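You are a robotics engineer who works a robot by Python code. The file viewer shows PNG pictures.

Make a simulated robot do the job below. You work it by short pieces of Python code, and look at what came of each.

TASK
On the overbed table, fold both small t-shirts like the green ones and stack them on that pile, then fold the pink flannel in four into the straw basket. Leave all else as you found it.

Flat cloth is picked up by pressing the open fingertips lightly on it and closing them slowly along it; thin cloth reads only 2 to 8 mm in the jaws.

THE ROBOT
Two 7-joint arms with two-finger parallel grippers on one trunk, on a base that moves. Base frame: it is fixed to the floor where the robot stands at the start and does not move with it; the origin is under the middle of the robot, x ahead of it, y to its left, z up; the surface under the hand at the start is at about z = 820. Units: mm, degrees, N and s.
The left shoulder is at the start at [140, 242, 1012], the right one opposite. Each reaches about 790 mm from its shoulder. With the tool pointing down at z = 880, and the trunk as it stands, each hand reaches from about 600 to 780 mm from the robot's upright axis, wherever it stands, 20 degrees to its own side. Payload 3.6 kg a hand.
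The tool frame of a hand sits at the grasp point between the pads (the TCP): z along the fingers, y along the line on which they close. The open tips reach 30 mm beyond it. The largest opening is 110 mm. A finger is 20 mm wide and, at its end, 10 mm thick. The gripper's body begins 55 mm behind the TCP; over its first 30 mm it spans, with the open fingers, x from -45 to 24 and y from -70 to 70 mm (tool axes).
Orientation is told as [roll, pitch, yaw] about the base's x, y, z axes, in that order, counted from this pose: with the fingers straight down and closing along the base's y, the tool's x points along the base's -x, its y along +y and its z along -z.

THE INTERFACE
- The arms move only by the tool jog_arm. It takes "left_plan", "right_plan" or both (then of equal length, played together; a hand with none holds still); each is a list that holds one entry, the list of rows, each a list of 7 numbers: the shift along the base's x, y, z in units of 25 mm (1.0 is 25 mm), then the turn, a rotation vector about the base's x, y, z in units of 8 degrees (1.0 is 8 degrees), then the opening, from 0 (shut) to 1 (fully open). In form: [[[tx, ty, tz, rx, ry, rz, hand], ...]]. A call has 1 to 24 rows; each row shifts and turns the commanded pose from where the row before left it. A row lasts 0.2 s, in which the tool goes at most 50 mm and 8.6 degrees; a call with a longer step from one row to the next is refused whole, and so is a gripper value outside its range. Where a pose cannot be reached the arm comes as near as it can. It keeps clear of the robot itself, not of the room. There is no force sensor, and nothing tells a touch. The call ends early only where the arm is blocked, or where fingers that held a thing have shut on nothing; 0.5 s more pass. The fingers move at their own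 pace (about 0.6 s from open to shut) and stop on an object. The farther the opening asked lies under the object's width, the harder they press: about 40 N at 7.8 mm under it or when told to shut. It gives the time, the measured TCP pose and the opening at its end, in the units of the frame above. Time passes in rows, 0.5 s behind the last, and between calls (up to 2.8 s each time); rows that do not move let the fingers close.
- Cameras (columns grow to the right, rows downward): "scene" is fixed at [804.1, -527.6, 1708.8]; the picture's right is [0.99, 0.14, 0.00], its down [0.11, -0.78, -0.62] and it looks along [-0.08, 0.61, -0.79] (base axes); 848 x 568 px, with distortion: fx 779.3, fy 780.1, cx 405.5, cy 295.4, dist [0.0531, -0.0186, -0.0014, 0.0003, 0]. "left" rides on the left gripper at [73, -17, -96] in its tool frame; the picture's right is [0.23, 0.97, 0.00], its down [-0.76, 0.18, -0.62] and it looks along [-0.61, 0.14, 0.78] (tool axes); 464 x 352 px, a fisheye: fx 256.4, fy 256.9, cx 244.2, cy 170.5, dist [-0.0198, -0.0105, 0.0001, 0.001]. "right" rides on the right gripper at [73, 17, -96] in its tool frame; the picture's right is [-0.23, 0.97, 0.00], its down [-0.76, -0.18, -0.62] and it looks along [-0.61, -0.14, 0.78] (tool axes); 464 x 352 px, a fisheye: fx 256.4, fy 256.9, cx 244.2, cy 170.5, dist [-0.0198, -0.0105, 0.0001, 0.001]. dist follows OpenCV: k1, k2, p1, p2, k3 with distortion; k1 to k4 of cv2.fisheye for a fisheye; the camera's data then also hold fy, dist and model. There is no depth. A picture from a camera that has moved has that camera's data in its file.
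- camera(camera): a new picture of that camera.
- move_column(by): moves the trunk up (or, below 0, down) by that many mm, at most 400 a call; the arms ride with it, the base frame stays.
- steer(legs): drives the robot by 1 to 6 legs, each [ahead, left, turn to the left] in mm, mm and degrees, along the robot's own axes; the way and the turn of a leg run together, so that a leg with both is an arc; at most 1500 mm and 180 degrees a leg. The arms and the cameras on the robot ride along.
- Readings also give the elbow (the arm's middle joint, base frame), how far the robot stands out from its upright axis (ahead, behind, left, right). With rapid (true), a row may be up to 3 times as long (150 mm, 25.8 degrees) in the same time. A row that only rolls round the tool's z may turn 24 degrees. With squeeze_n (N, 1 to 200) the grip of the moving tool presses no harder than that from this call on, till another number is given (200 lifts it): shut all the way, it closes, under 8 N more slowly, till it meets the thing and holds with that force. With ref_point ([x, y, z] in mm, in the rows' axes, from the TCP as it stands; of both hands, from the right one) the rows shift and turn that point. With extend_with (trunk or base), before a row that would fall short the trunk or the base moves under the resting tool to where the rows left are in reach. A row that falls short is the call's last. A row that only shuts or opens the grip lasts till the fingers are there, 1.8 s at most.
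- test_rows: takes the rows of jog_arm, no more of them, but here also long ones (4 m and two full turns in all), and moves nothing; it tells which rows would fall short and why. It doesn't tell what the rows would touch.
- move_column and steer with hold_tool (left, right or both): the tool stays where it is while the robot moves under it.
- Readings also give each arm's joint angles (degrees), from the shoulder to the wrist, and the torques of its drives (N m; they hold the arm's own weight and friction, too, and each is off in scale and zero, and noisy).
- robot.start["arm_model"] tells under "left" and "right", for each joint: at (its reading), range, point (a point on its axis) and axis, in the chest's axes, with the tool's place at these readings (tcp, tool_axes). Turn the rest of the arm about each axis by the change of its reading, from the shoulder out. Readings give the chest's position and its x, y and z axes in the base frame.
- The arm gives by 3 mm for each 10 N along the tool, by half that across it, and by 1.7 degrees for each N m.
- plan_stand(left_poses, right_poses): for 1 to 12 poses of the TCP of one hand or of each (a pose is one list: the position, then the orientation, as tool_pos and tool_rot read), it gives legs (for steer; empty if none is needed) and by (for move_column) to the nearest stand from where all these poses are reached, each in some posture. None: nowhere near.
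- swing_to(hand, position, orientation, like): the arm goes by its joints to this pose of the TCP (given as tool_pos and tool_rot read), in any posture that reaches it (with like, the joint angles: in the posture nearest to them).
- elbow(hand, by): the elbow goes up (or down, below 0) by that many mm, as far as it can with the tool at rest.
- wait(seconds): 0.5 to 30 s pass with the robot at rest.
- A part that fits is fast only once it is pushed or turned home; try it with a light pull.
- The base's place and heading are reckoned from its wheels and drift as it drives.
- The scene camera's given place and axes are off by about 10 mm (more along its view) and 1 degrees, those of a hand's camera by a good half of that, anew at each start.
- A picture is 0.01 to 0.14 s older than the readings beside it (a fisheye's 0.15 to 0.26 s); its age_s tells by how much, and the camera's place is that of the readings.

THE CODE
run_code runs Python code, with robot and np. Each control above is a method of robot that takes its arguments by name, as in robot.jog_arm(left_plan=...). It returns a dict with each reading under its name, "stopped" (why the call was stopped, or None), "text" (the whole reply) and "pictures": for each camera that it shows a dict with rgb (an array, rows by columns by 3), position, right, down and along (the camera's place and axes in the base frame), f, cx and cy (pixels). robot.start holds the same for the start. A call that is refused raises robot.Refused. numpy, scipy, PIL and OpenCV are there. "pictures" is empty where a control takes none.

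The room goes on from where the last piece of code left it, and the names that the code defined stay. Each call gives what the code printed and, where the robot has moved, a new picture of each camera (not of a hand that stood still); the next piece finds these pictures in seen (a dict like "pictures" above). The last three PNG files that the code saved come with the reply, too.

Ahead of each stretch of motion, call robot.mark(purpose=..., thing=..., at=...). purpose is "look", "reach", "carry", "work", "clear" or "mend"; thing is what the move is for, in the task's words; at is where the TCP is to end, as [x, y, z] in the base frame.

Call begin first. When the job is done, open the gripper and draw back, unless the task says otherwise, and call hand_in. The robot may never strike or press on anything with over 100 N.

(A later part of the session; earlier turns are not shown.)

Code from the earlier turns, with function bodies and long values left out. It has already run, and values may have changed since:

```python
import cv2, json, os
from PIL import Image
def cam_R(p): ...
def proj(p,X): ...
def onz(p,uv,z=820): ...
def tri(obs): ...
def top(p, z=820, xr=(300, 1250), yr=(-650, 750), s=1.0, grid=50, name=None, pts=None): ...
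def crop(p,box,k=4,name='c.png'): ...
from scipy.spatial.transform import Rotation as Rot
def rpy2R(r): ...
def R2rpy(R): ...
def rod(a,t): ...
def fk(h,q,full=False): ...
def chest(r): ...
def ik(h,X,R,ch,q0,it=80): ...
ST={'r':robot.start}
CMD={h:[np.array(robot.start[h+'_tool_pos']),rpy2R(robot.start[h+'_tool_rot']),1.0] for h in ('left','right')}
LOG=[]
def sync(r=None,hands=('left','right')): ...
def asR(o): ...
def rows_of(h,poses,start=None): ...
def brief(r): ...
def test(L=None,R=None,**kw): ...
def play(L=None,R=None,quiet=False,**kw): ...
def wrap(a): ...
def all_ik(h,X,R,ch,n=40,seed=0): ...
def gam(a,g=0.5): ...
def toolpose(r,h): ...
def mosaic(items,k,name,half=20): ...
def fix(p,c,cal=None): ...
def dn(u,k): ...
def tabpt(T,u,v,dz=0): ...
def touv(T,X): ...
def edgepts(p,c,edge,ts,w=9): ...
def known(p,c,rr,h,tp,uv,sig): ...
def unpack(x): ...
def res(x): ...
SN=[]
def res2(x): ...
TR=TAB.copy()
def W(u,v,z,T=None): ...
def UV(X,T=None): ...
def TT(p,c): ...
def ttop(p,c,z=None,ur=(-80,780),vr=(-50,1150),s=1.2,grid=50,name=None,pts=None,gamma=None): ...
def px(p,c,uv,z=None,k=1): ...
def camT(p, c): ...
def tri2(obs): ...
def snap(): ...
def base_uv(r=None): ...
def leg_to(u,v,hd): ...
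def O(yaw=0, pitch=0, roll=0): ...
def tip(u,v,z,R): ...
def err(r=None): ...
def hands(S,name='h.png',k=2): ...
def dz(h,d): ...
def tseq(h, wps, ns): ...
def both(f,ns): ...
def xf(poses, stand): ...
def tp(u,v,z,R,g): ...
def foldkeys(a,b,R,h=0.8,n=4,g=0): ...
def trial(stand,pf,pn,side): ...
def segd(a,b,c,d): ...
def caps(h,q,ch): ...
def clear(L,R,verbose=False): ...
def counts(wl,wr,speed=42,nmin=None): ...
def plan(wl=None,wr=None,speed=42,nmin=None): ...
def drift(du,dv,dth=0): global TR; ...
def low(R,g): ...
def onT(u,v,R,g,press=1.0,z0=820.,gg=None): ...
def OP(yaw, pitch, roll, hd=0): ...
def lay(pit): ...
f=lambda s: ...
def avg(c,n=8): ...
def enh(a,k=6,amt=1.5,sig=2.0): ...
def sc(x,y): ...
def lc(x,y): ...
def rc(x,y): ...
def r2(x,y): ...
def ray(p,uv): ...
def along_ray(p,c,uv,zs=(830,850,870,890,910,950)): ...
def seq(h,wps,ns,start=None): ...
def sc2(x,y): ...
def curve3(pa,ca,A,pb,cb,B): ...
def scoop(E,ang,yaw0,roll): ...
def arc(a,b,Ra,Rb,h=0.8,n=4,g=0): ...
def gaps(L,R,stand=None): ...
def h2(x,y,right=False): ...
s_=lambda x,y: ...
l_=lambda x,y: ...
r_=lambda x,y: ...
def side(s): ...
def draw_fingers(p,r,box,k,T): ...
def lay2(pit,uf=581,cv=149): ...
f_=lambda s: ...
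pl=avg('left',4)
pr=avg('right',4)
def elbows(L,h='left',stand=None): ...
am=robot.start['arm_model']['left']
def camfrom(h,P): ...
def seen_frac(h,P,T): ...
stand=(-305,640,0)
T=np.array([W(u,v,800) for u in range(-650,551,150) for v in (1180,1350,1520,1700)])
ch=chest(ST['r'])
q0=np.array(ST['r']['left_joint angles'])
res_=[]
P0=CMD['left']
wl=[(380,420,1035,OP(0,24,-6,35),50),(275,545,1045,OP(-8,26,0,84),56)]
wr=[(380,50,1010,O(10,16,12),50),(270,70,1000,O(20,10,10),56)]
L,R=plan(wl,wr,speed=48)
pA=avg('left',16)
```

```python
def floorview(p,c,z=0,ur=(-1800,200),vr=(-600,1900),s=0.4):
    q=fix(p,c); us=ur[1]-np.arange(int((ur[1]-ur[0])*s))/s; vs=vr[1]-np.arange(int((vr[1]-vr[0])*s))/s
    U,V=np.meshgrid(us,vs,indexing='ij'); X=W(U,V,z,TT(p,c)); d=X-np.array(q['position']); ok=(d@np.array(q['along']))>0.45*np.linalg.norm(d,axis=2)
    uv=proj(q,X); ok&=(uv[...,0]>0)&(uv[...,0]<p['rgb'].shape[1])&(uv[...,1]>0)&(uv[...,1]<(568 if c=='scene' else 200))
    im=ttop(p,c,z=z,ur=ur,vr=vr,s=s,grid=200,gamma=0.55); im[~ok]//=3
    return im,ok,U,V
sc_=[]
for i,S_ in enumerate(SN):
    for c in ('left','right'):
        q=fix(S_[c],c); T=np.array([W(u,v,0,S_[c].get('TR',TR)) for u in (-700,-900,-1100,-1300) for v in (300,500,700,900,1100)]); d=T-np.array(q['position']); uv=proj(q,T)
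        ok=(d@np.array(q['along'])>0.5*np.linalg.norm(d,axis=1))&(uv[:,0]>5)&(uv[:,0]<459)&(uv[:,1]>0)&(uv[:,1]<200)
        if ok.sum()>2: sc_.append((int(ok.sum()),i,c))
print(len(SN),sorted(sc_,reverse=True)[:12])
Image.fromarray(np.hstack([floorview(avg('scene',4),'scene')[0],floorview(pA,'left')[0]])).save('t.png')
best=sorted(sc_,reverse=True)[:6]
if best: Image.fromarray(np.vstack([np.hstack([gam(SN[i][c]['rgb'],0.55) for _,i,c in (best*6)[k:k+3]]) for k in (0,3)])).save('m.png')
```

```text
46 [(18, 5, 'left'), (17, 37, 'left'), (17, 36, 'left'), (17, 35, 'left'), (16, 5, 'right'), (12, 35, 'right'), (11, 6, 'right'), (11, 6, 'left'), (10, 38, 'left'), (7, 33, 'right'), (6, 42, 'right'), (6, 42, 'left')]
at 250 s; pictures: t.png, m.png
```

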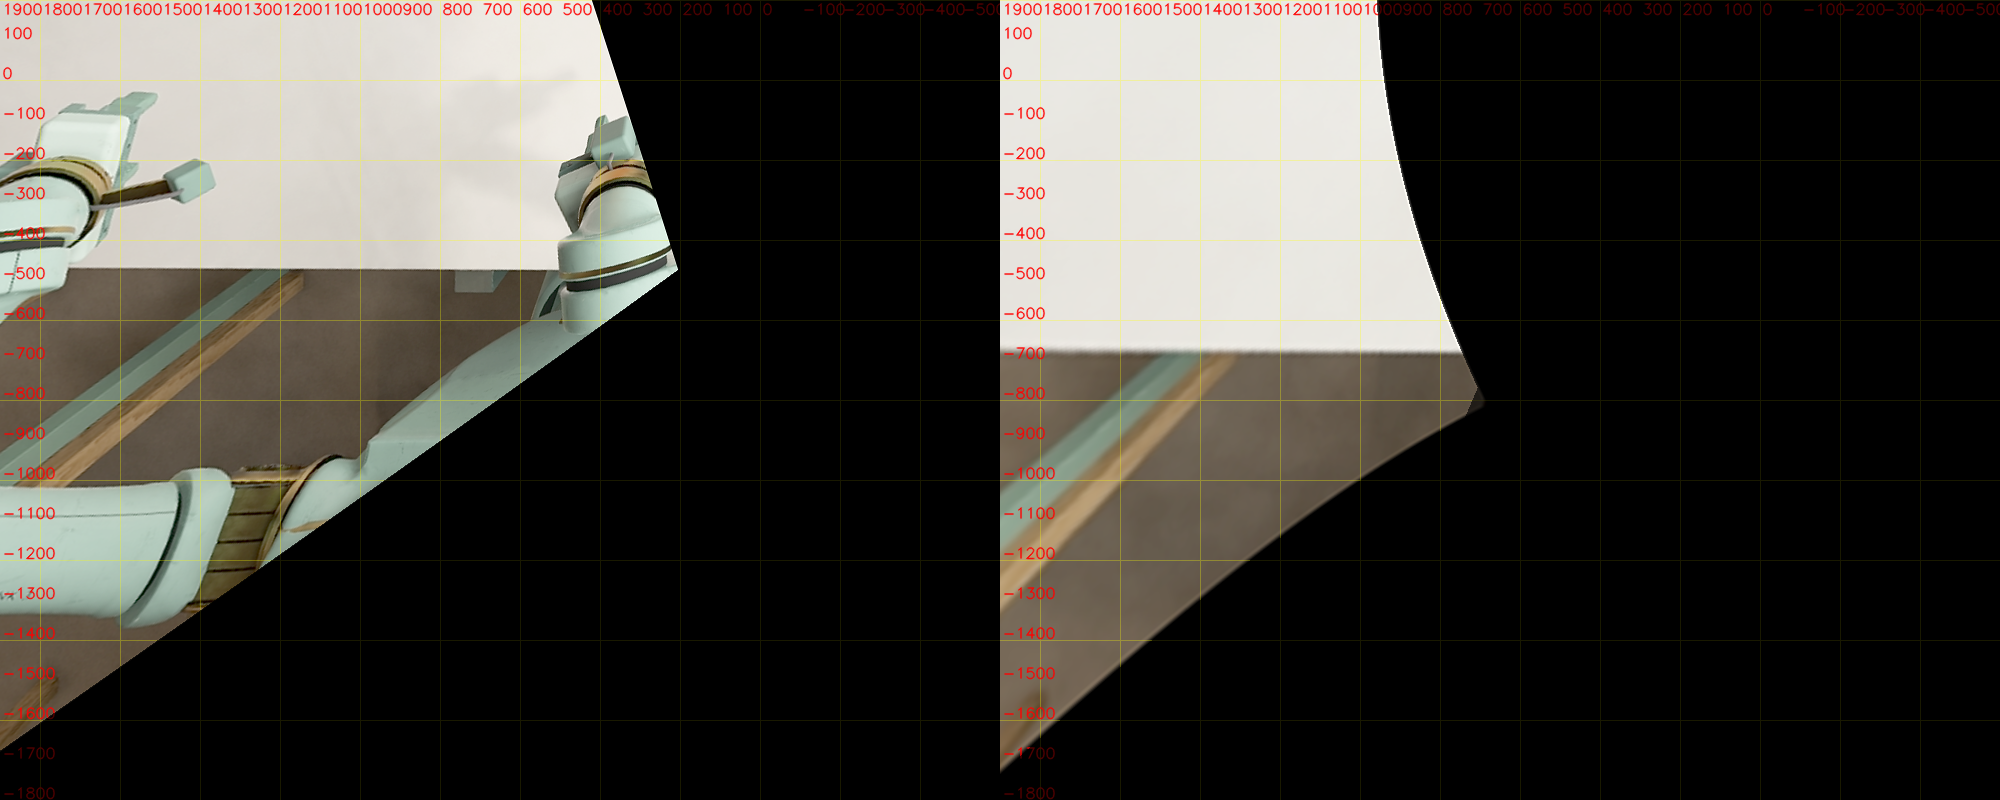

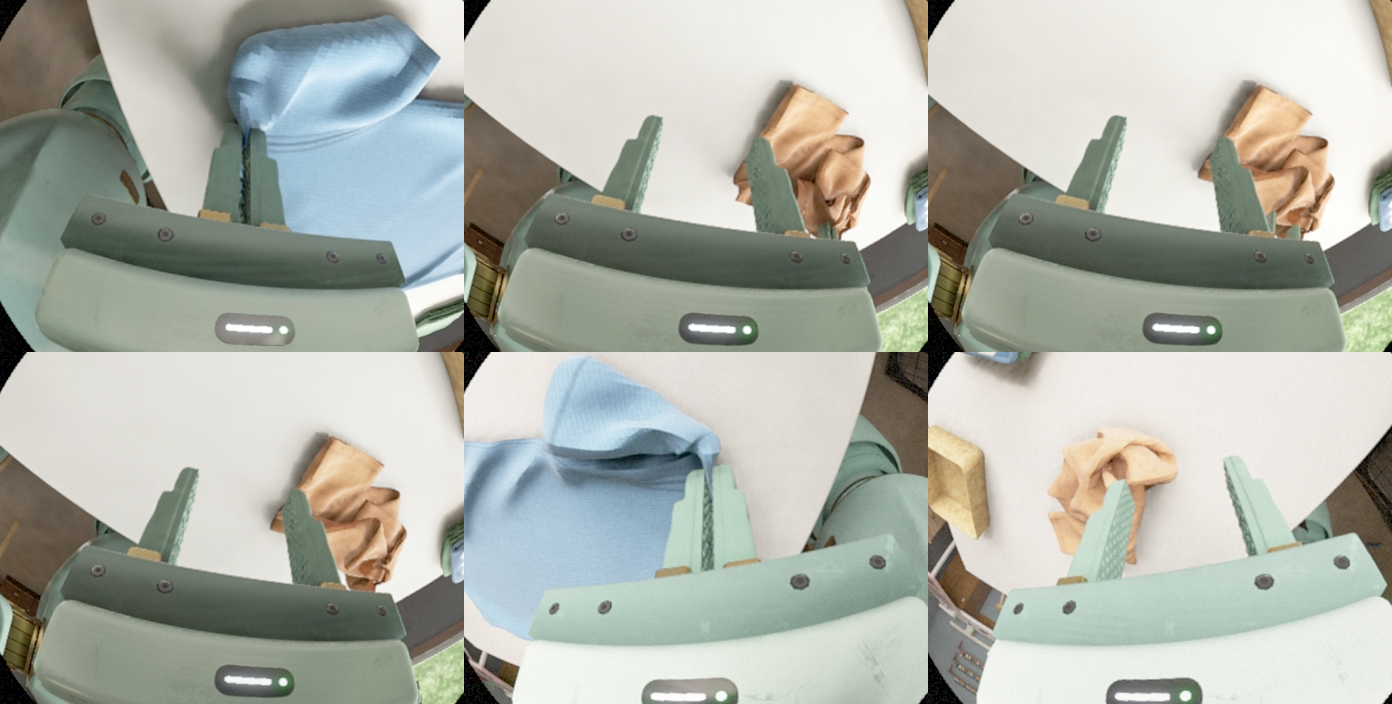

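```python
ur=(-2200,200); vr=(-700,1900); s_m=0.4
us=ur[1]-np.arange(int((ur[1]-ur[0])*s_m))/s_m; vs=vr[1]-np.arange(int((vr[1]-vr[0])*s_m))/s_m
UU,VV=np.meshgrid(us,vs,indexing='ij'); acc=np.zeros(UU.shape+(3,)); cnt=np.zeros(UU.shape)
pics=[(S_[c],c) for S_ in SN for c in ('left','right')]+[(r_['pictures'][c],c) for r_ in LOG for c in ('left','right') if c in r_['pictures']]
print(len(pics)); rank=[]
for k,(p_,c) in enumerate(pics):
    q=fix(p_,c); X=W(UU[::2,::2],VV[::2,::2],0,p_.get('TR',TR)); d=X-np.array(q['position']); ok=(d@np.array(q['along']))>0.5*np.linalg.norm(d,axis=2)
    if not ok.any(): continue
    uv=proj(q,X).astype(np.float32); ok&=(uv[...,0]>2)&(uv[...,0]<461)&(uv[...,1]>1)&(uv[...,1]<350)
    im=cv2.remap(cv2.GaussianBlur(p_['rgb'],(0,0),0.8),uv[...,0],uv[...,1],cv2.INTER_LINEAR).astype(float)
    fl=ok&(im[...,0]>im[...,1]+2)&(im[...,1]>im[...,2]+1)&(im[...,0]<85)&(im[...,0]>18)&(im[...,0]<1.6*im[...,2]+6)
    rank.append((int((fl&(UU[::2,::2]<-650)&(VV[::2,::2]>0)&(VV[::2,::2]<1100)&(UU[::2,::2]>-1600)).sum()),k))
    flb=cv2.resize(fl.astype(np.uint8),UU.shape[::-1],interpolation=cv2.INTER_NEAREST)>0; cnt+=flb
im=np.zeros(UU.shape+(3,),np.uint8); im[...,1]=np.clip(cnt*50,0,255)
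for x in range(-2200,201,200): cv2.line(im,(0,int((ur[1]-x)*s_m)),(im.shape[1],int((ur[1]-x)*s_m)),(90,90,90),1); cv2.putText(im,str(x),(2,int((ur[1]-x)*s_m)-2),0,0.45,(255,60,60),1)
for y in range(-600,1901,200): cv2.line(im,(int((vr[1]-y)*s_m),0),(int((vr[1]-y)*s_m),im.shape[0]),(90,90,90),1); cv2.putText(im,str(y),(int((vr[1]-y)*s_m)+2,14),0,0.45,(255,60,60),1)
Image.fromarray(im).save('t.png'); best=sorted(rank,reverse=True)[:6]; print(best)
Image.fromarray(np.vstack([np.hstack([gam(pics[k][0]['rgb'],0.55) for _,k in best[j:j+3]]) for j in (0,3)])).save('m.png')
```

```text
92
[(10754, 10), (8230, 72), (8063, 74), (7927, 70), (2964, 90), (2542, 55)]
at 250 s; pictures: t.png, m.png
```

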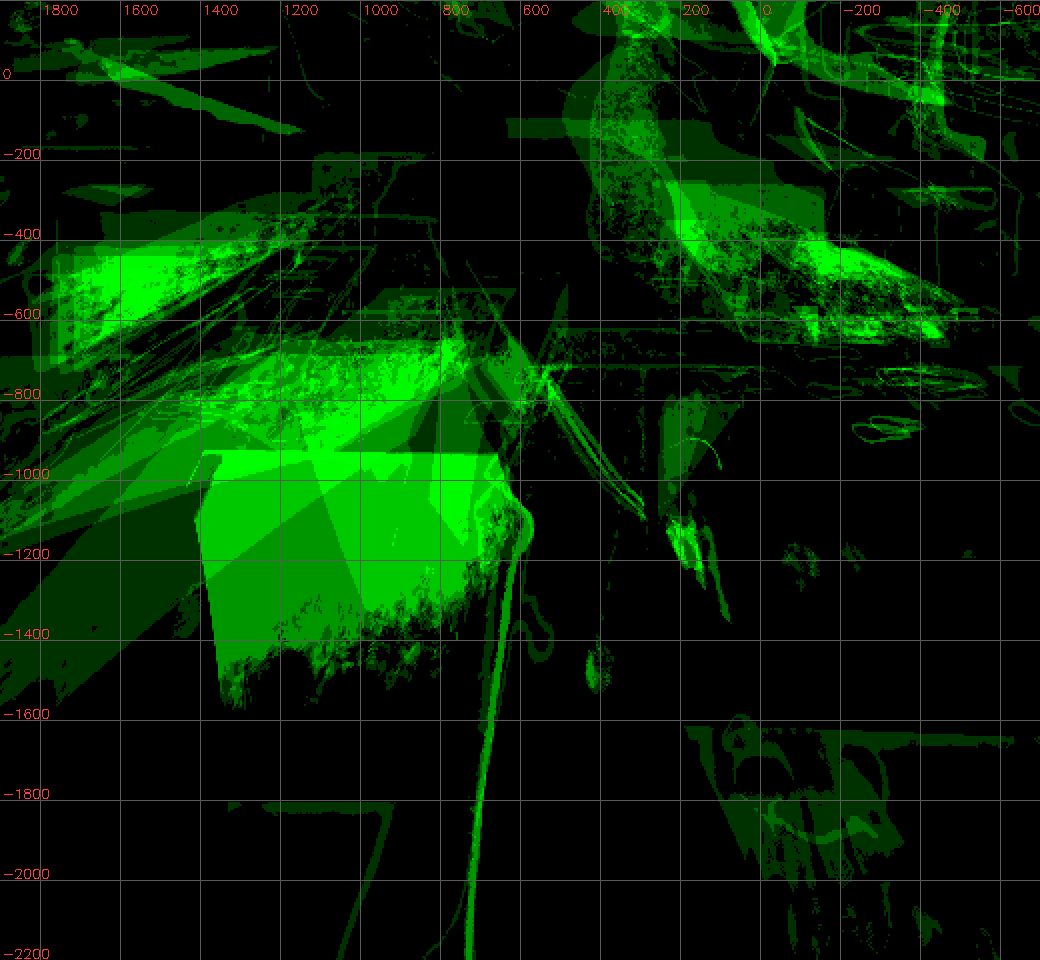

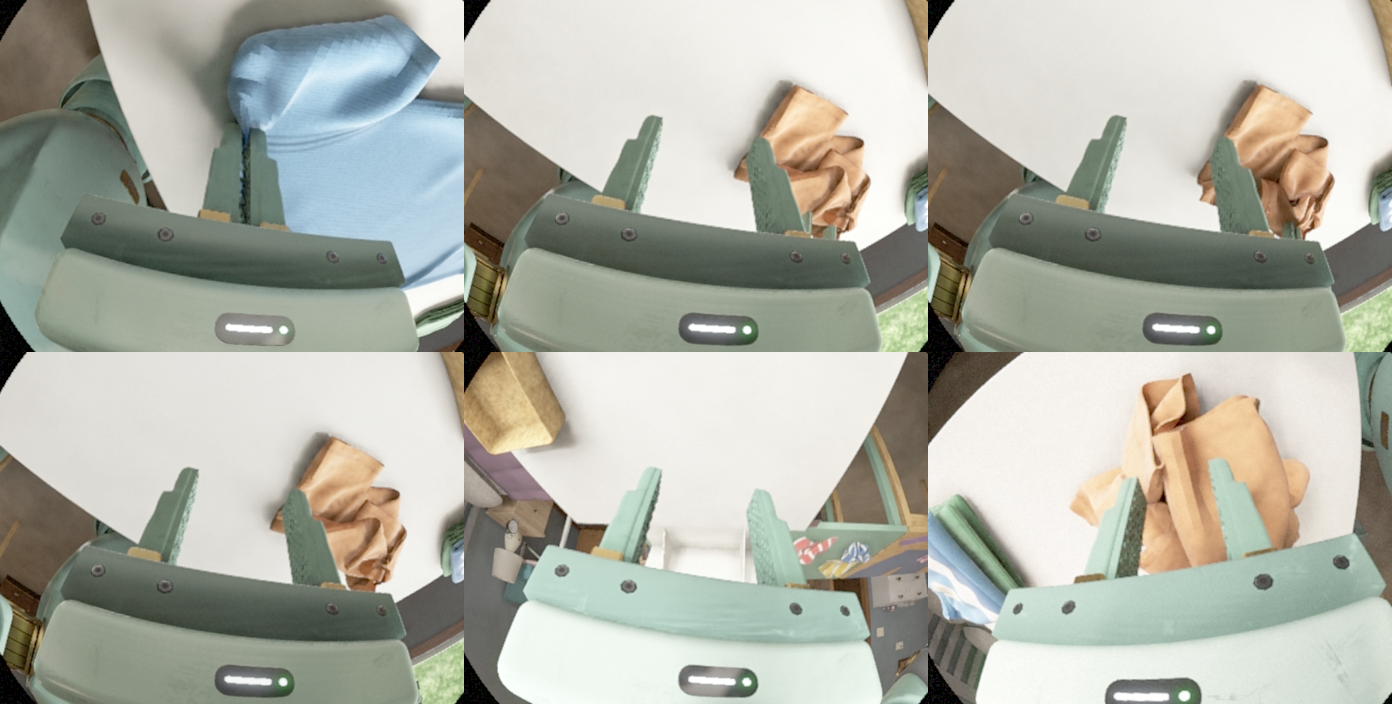

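```python
robot.mark(purpose='reach',thing='pink flannel',at=[float(x) for x in W(-1000,1500,850)])
lg=leg_to(-450,660,50); print(lg)
# the arc's way, to check the corners of the base
b=base_uv()
for t in np.linspace(0,1,6):
    th=np.radians(lg[2]); n_=200; P=np.array(b[:2],float)
    for k in range(int(n_*t)):
        a=np.radians(b[2])+th*(k+.5)/n_; P=P+np.array([lg[0]*np.cos(a)-lg[1]*np.sin(a),lg[0]*np.sin(a)+lg[1]*np.cos(a)])/n_
    a=np.radians(b[2])+th*t; Rm=np.array([[np.cos(a),-np.sin(a)],[np.sin(a),np.cos(a)]])
    print(round(t,1),P.round(),[ (P+Rm@np.array(c_)).round().tolist() for c_ in ((210,-250),(210,250),(-300,-250),(-300,250),(565,320))])
```

```text
[39.37695257716993, 477.1625534741408, 50.07998642820099]
0.0 [-290.  225.] [[-80.0, -25.0], [-79.0, 475.0], [-590.0, -25.0], [-589.0, 475.0], [276.0, 544.0]]
0.2 [-290.  321.] [[-40.0, 111.0], [-126.0, 603.0], [-542.0, 23.0], [-629.0, 515.0], [211.0, 733.0]]
0.4 [-307.  415.] [[-24.0, 251.0], [-195.0, 721.0], [-504.0, 77.0], [-674.0, 547.0], [115.0, 908.0]]
0.6 [-340.  504.] [[-33.0, 393.0], [-283.0, 826.0], [-475.0, 138.0], [-725.0, 571.0], [-10.0, 1064.0]]
0.8 [-388.  587.] [[-67.0, 530.0], [-388.0, 914.0], [-457.0, 203.0], [-779.0, 586.0], [-161.0, 1195.0]]
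1.0 [-450.  660.] [[-124.0, 660.0], [-507.0, 982.0], [-451.0, 269.0], [-834.0, 591.0], [-332.0, 1299.0]]
at 250 s; pictures: none, as the robot has not moved
```

```python
def legs_to(pts):
    b=base_uv(); P=np.array(b[:2],float); h=b[2]; out=[]
    for u,v,hd in pts:
        turn=hd-h; a=np.radians(h+turn/2); X=np.array([u,v])-P; d=np.array([X[0]*np.cos(a)+X[1]*np.sin(a),-X[0]*np.sin(a)+X[1]*np.cos(a)]); t=np.radians(turn)/2
        if abs(t)>1e-6: d*=t/np.sin(t)
        out.append([float(d[0]),float(d[1]),float(turn)]); P=np.array([u,v],float); h=hd
    return out
r=robot.steer(legs=legs_to([(-390,400,8),(-500,690,55)])); ST['r']=r; sync(); brief(r); print(base_uv())
SB=snap(); pB=avg('left',10); qB=avg('right',6); Image.fromarray(enh(gam(pB['rgb'],0.7),3,0.8)).save('l.png'); Image.fromarray(enh(gam(qB['rgb'],0.7),2,0.8)).save('r.png')
ttop(pB,'left',z=790,ur=(-1700,-200),vr=(900,2100),s=0.8,grid=100,name='t.png',gamma=0.7)
```

```text
t 253.8 stopped None base [-68.7, 405.1, 45.2] trunk [-131.0, 632.0]
  left [109.5, 1021.4, 1072.2] [4.2, -25.6, 120.5] w 56.1 q [160.1, 35.0, -123.2, 88.2, 159.4, -137.0, 166.1] elb [-123.0, 916.9, 1208.9]
  right [435.4, 687.6, 1029.0] [6.2, -12.6, 63.9] w 55.9 q [137.7, 40.6, -90.6, 99.8, 145.6, -109.4, 77.4] elb [492.1, 368.0, 1131.0]
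[-495.67  679.86   55.02]
at 254 s; pictures: scene, right, left, l.png, r.png, t.png
```

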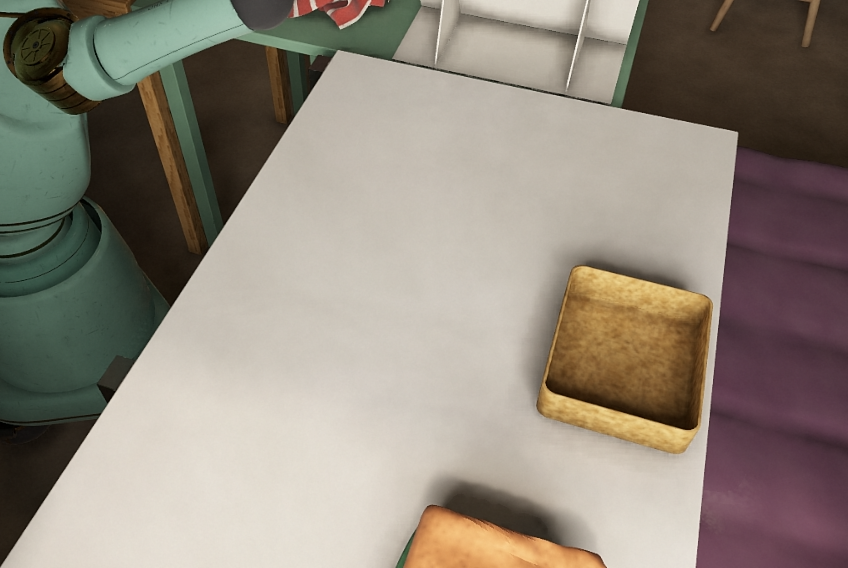

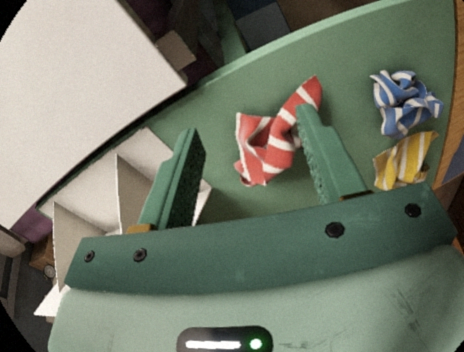

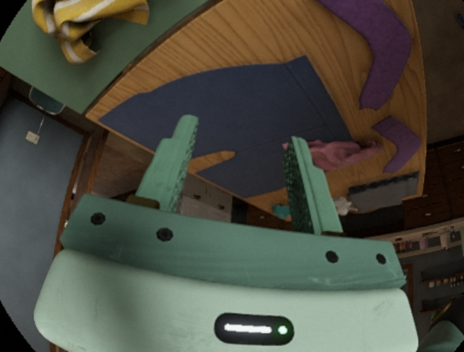

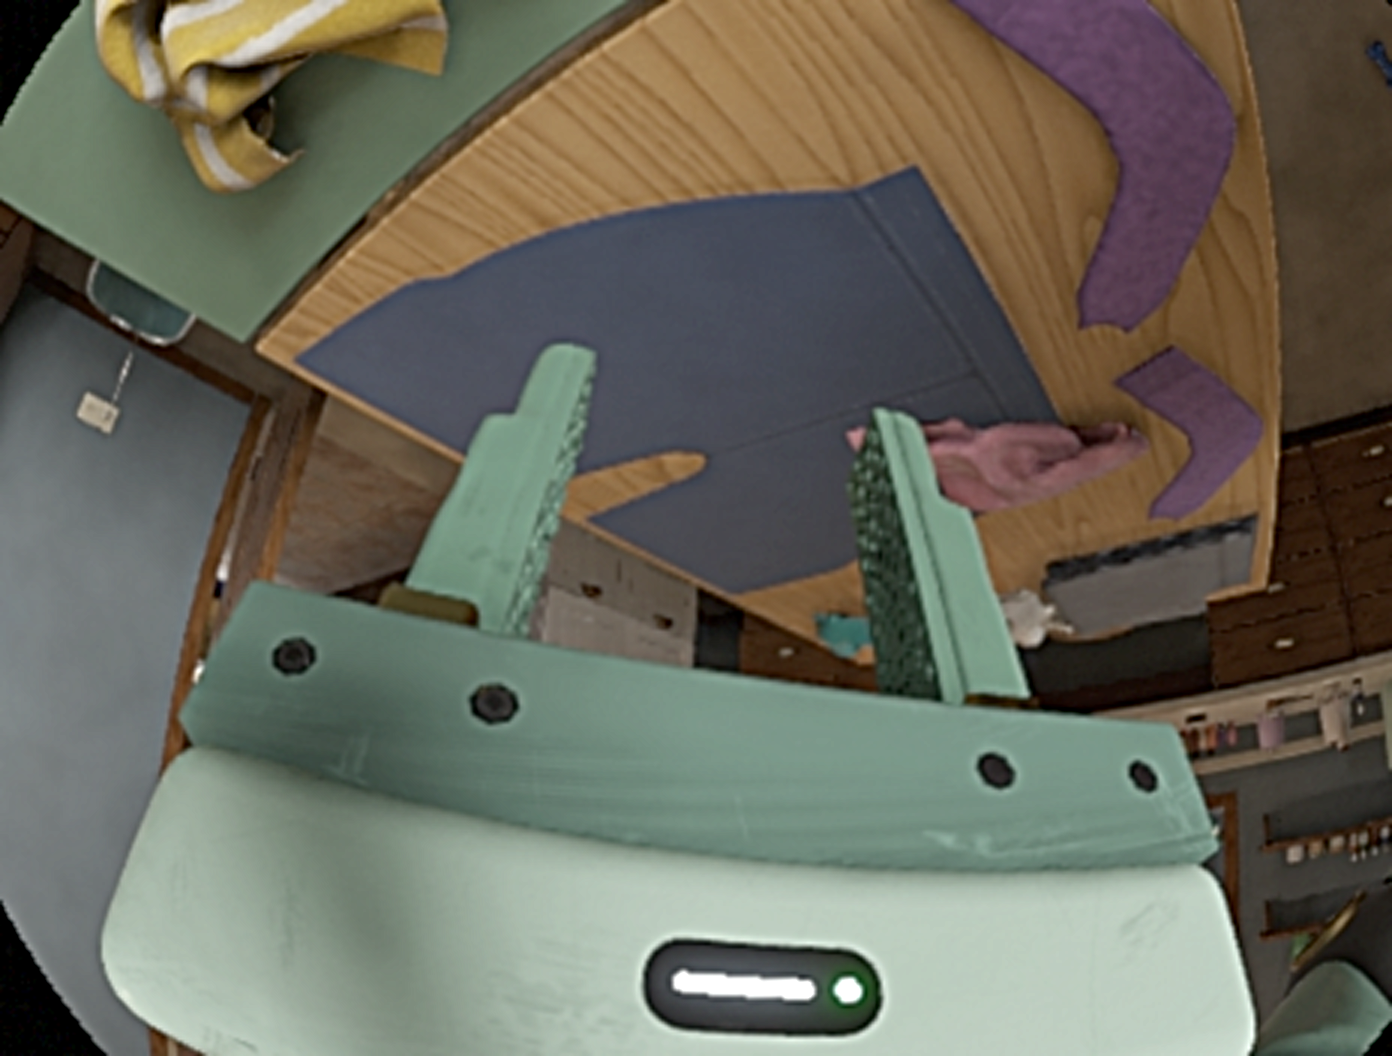

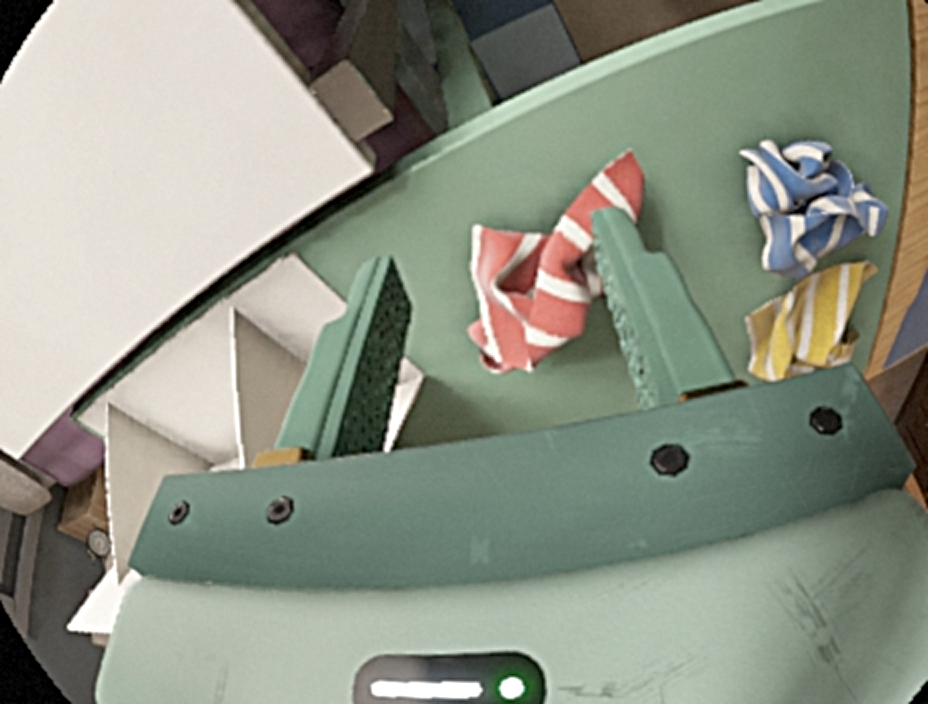

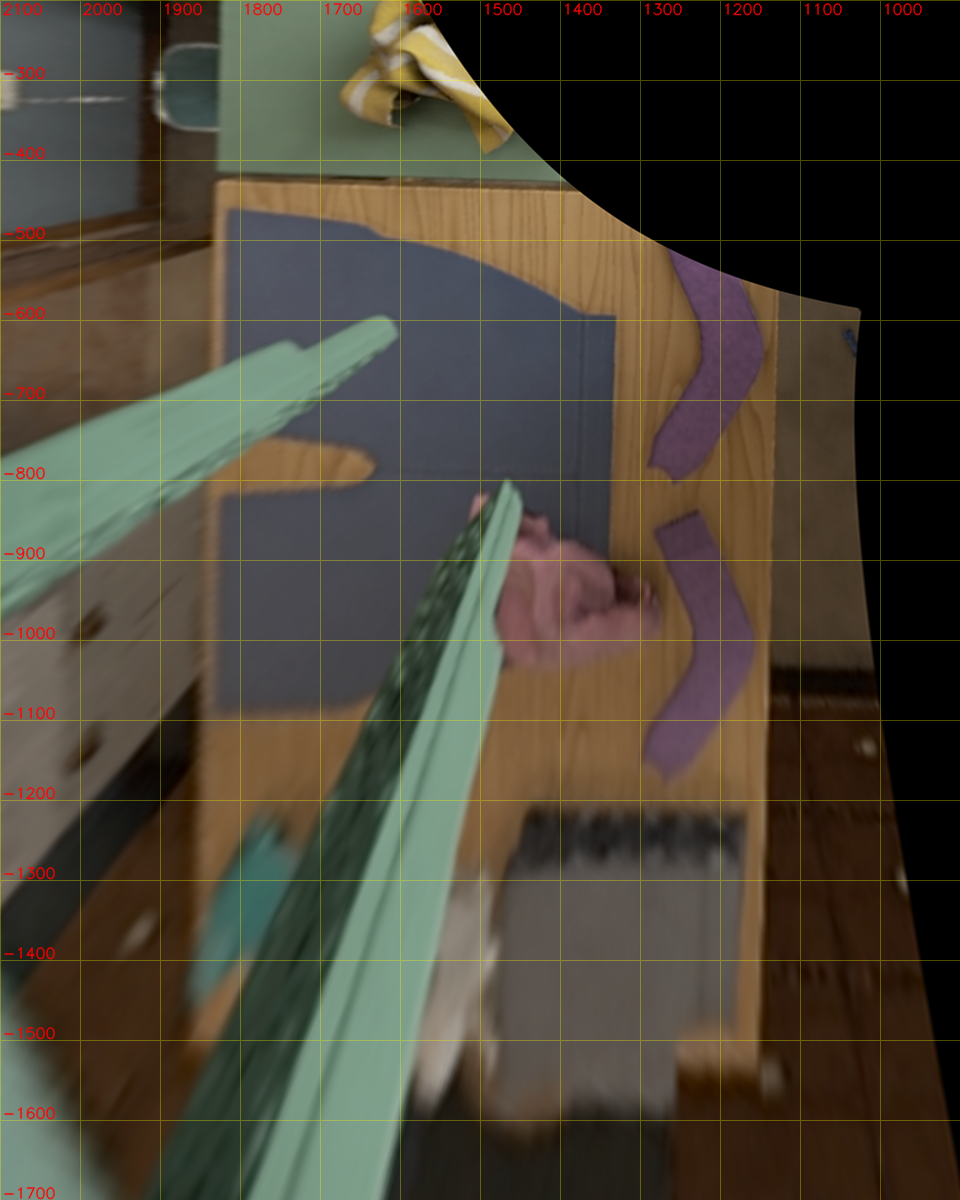

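```python
print(px(pB,'left',[(460,20),(457,15),(463,27)],0), px(pB,'left',[(428,147),(463,138)],0), px(pB,'left',[(428,147),(463,138)],20))
Image.fromarray(enh(gam(pB['rgb'][0:200,380:464],0.6),6,1.0)).save('l.png')
Image.fromarray(floorview(pB,'left',ur=(-2400,-200),vr=(200,1600),s=0.5)[0]).save('t.png')
print(UV(np.array(pB['position'])),pB['position'][2])
```

```text
[[-1309.2   556.6]
 [-1268.7   575.6]
 [-1366.2   537.5]] [[-2727.3   876. ]
 [-2752.    454.1]] [[-2684.9   882.5]
 [-2709.2   468.1]]
[-338.2 1251.6] 1125.9
at 254 s; pictures: l.png, t.png
```

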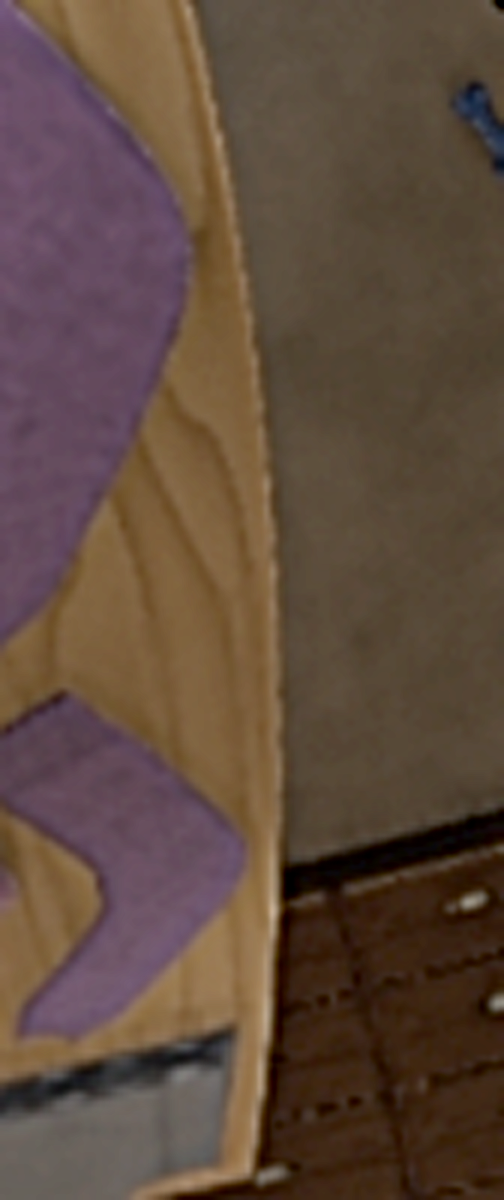

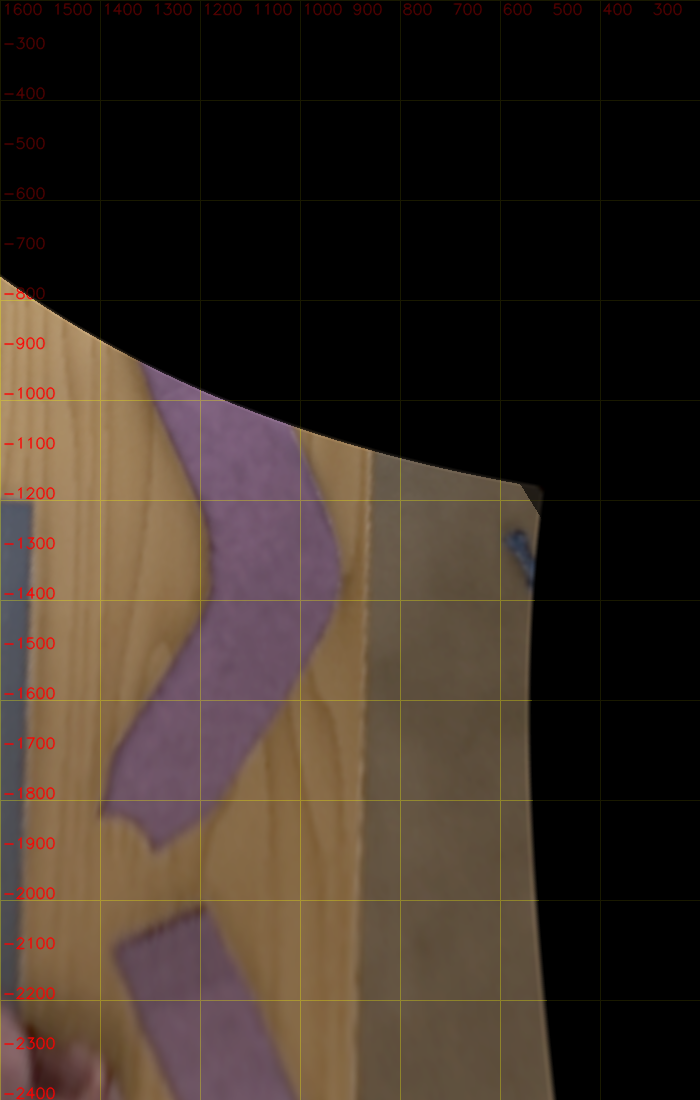

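```python
r=robot.steer(legs=legs_to([(-790,850,100)])); ST['r']=r; sync(); brief(r); print(base_uv())
SC=snap(); pC=avg('left',10); qC=avg('right',10); Image.fromarray(enh(gam(pC['rgb'],0.8),2,0.8)).save('l.png'); Image.fromarray(enh(gam(qC['rgb'],0.8),3,0.8)).save('r.png')
Image.fromarray(np.hstack([ttop(q_,c,z=800,ur=(-1150,-650),vr=(1100,1650),s=1.5,grid=50,gamma=0.8) for q_,c in ((pB,'left'),(qC,'right'))])).save('t.png')
```

```text
t 256.6 stopped None base [-322.3, 620.4, 90.3] trunk [-131.0, 632.0]
  left [-630.0, 1179.3, 1072.0] [4.2, -25.6, 165.3] w 56.1 q [160.1, 35.0, -123.2, 88.2, 159.4, -137.0, 166.1] elb [-721.0, 942.1, 1209.1]
  right [-163.5, 1172.3, 1028.8] [6.2, -12.6, 108.7] w 55.9 q [137.7, 40.6, -90.6, 99.8, 145.6, -109.4, 77.4] elb [102.1, 985.2, 1131.1]
[-782.28  848.76  100.12]
at 257 s; pictures: scene, right, left, l.png, r.png, t.png
```

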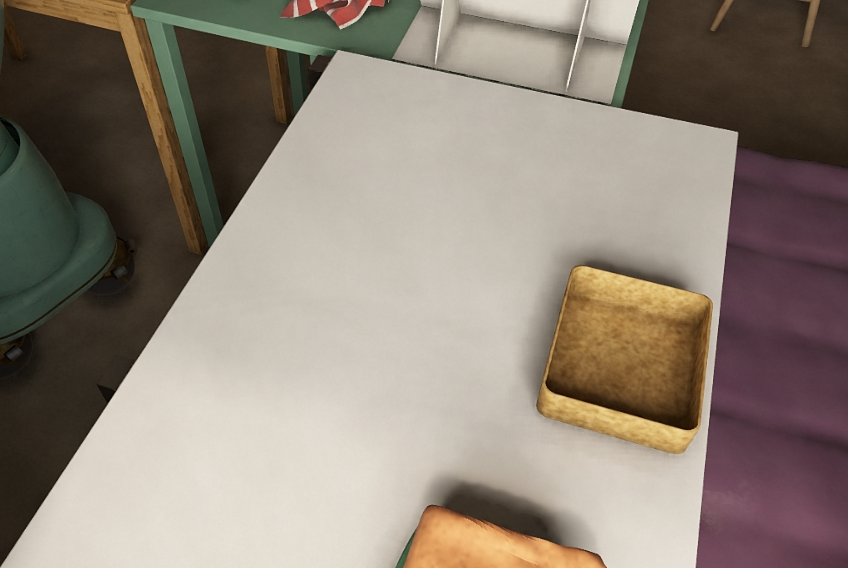

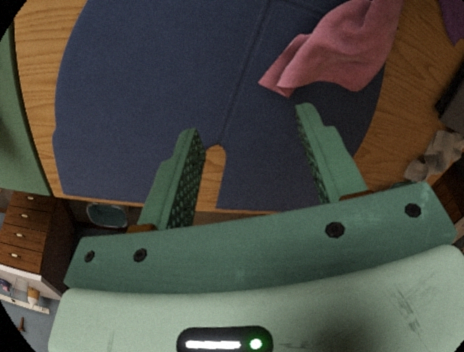

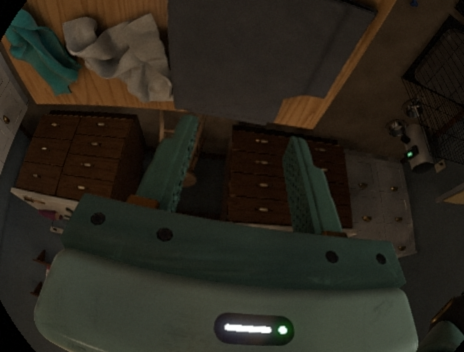

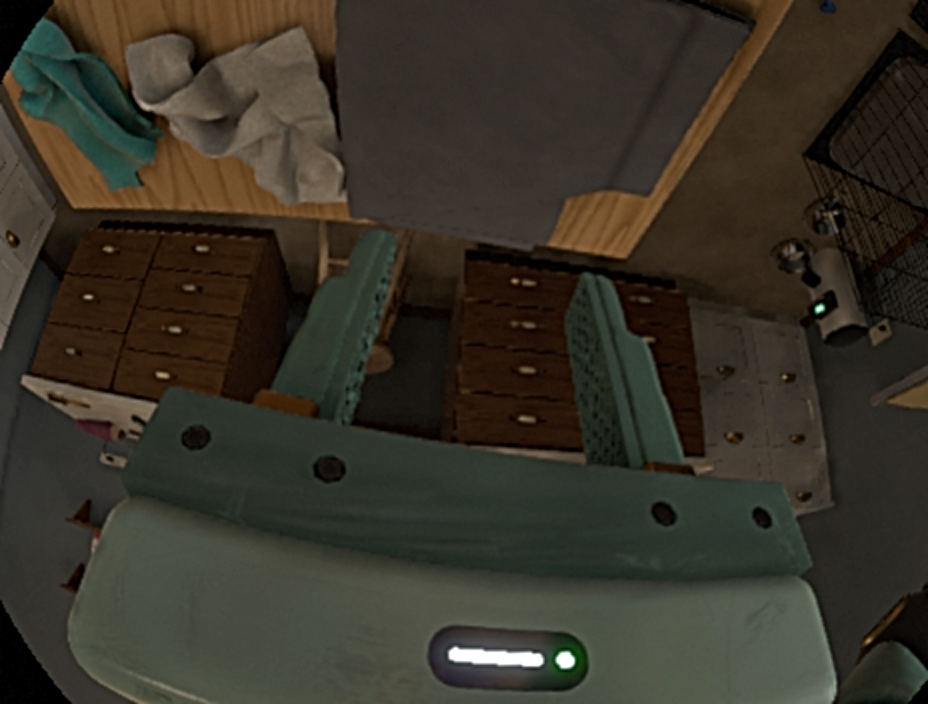

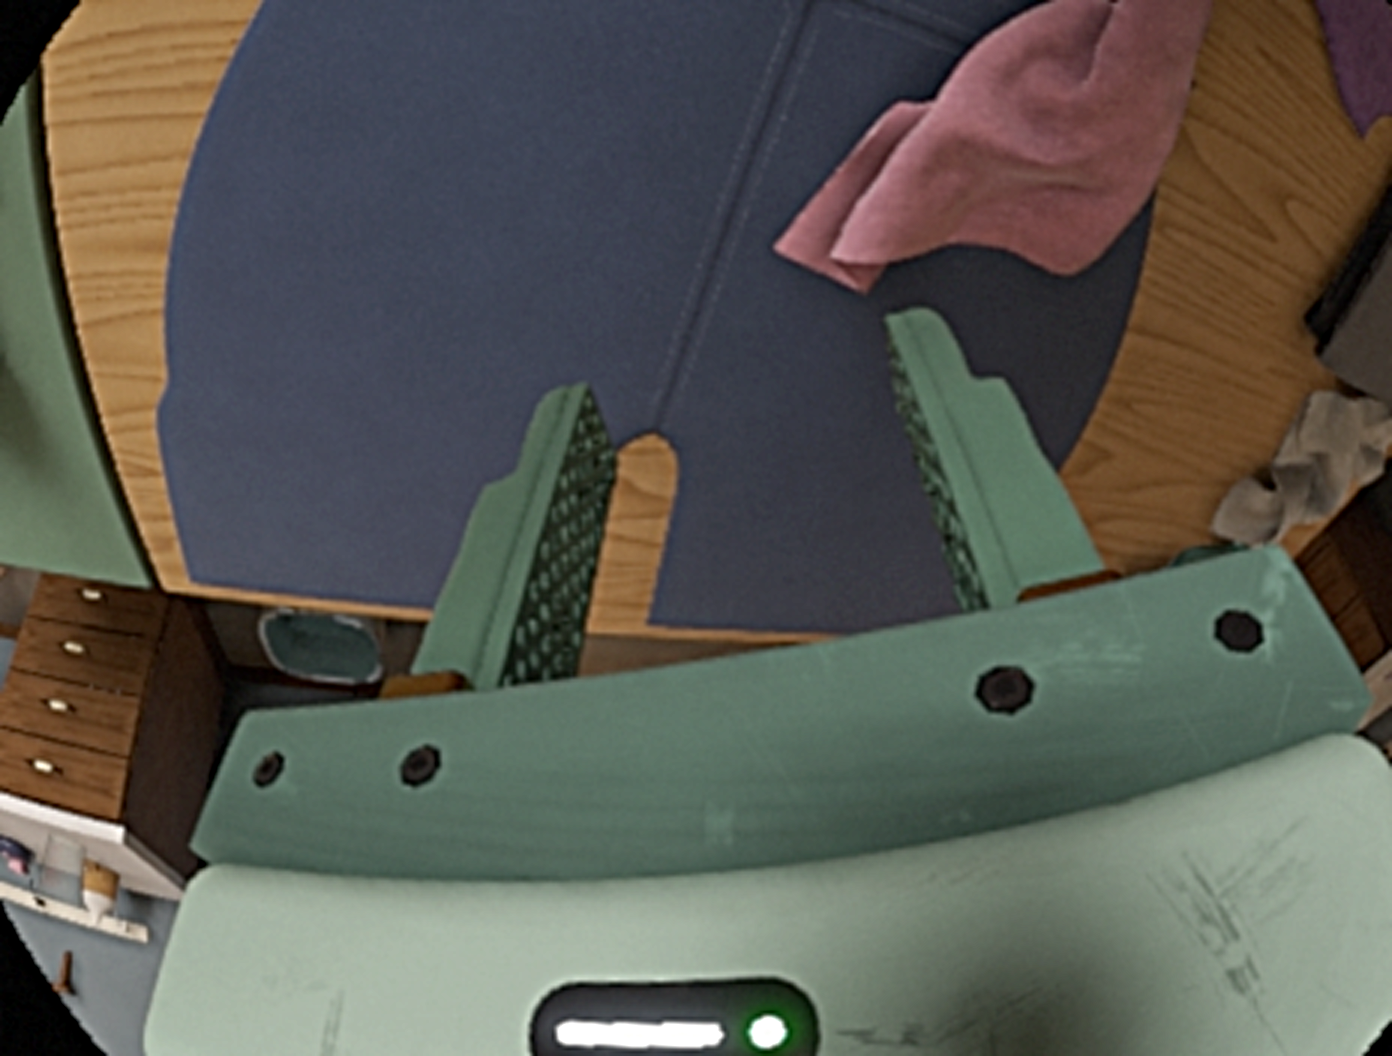

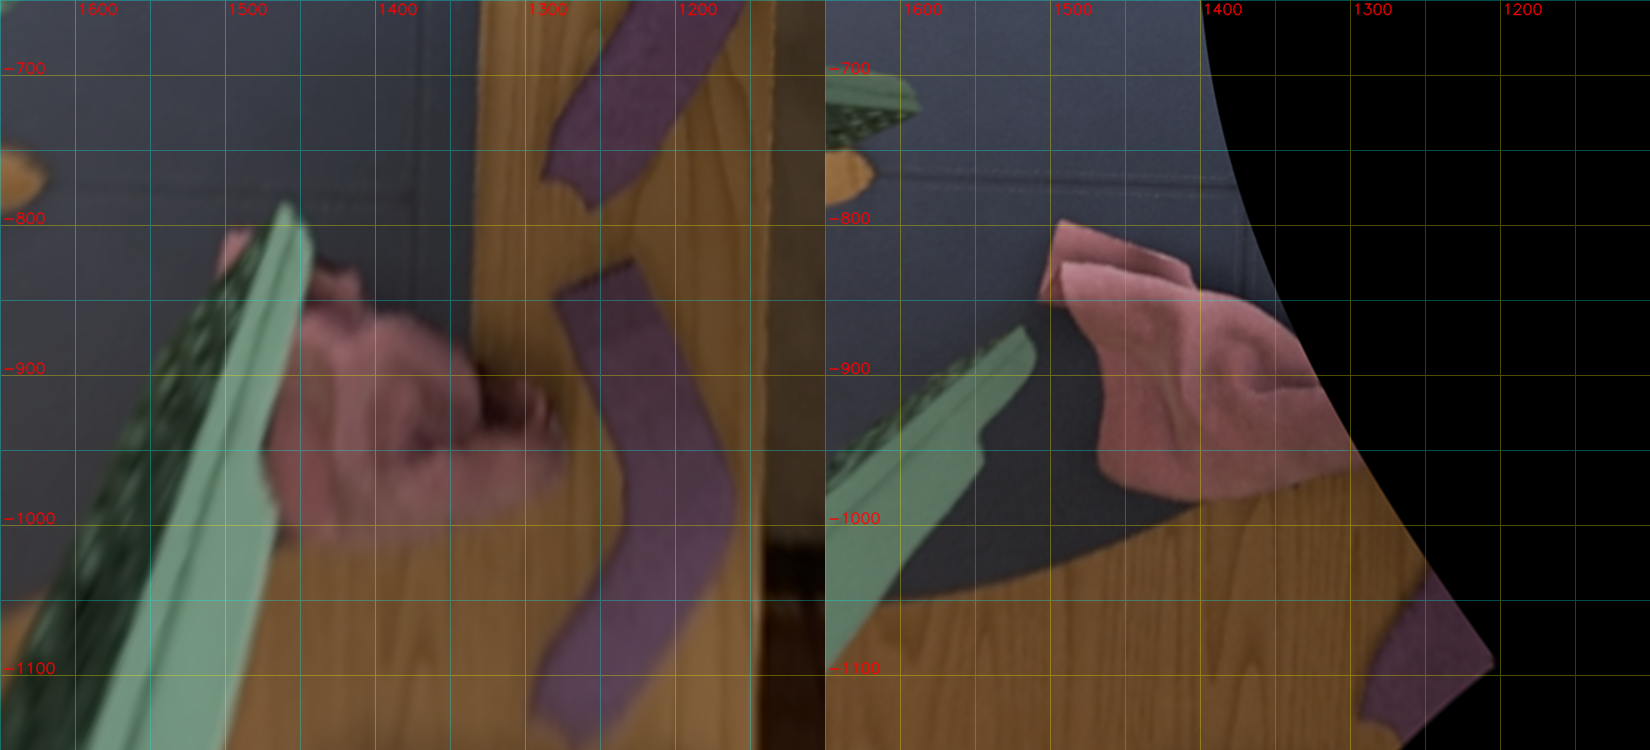

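```python
H=100
wl=[(-1090,1340,1010,OP(0,12,-4,H+42),52),(-985,1315,950,OP(0,0,-10,H),48)]
wr=[(-735,1390,985,OP(30,4,12,H),52),(-755,1365,950,OP(35,0,14,H),48)]
L,R=plan(wl,wr,speed=44); print(len(L),test(L,R),clear(L,R))
robot.mark(purpose='reach',thing='pink flannel',at=[float(x) for x in W(-900,1400,860)])
r=play(L,R)
pD=avg('left',10); qD=avg('right',10); Image.fromarray(enh(gam(pD['rgb'],0.8),3,0.8)).save('l.png'); Image.fromarray(enh(gam(qD['rgb'],0.8),3,0.8)).save('r.png')
Image.fromarray(np.hstack([ttop(q_,c,z=815,ur=(-1030,-760),vr=(1240,1540),s=2.2,grid=50,gamma=0.8) for q_,c in ((pD,'left'),(qD,'right'),(qC,'right'))])).save('t.png')
```

```text
11 every row is in reach [240, 227, 216, 208, 201, 195, 182, 164, 146, 129, 112]
t 259.3 stopped None base [-322.3, 620.4, 90.3] trunk [-131.0, 632.0]
  left [-447.5, 1114.0, 980.2] [-10.3, -0.2, 90.1] w 47.1 q [127.7, 39.9, -83.8, 109.7, 148.9, -112.1, 109.5] elb [-740.0, 1001.8, 1096.2]
  right [-199.6, 1124.4, 979.4] [11.4, -7.8, 124.2] w 46.9 q [129.7, 40.3, -87.5, 107.8, 147.5, -105.1, 68.1] elb [101.1, 1000.0, 1102.0]
at 259 s; pictures: scene, right, left, l.png, r.png, t.png
```

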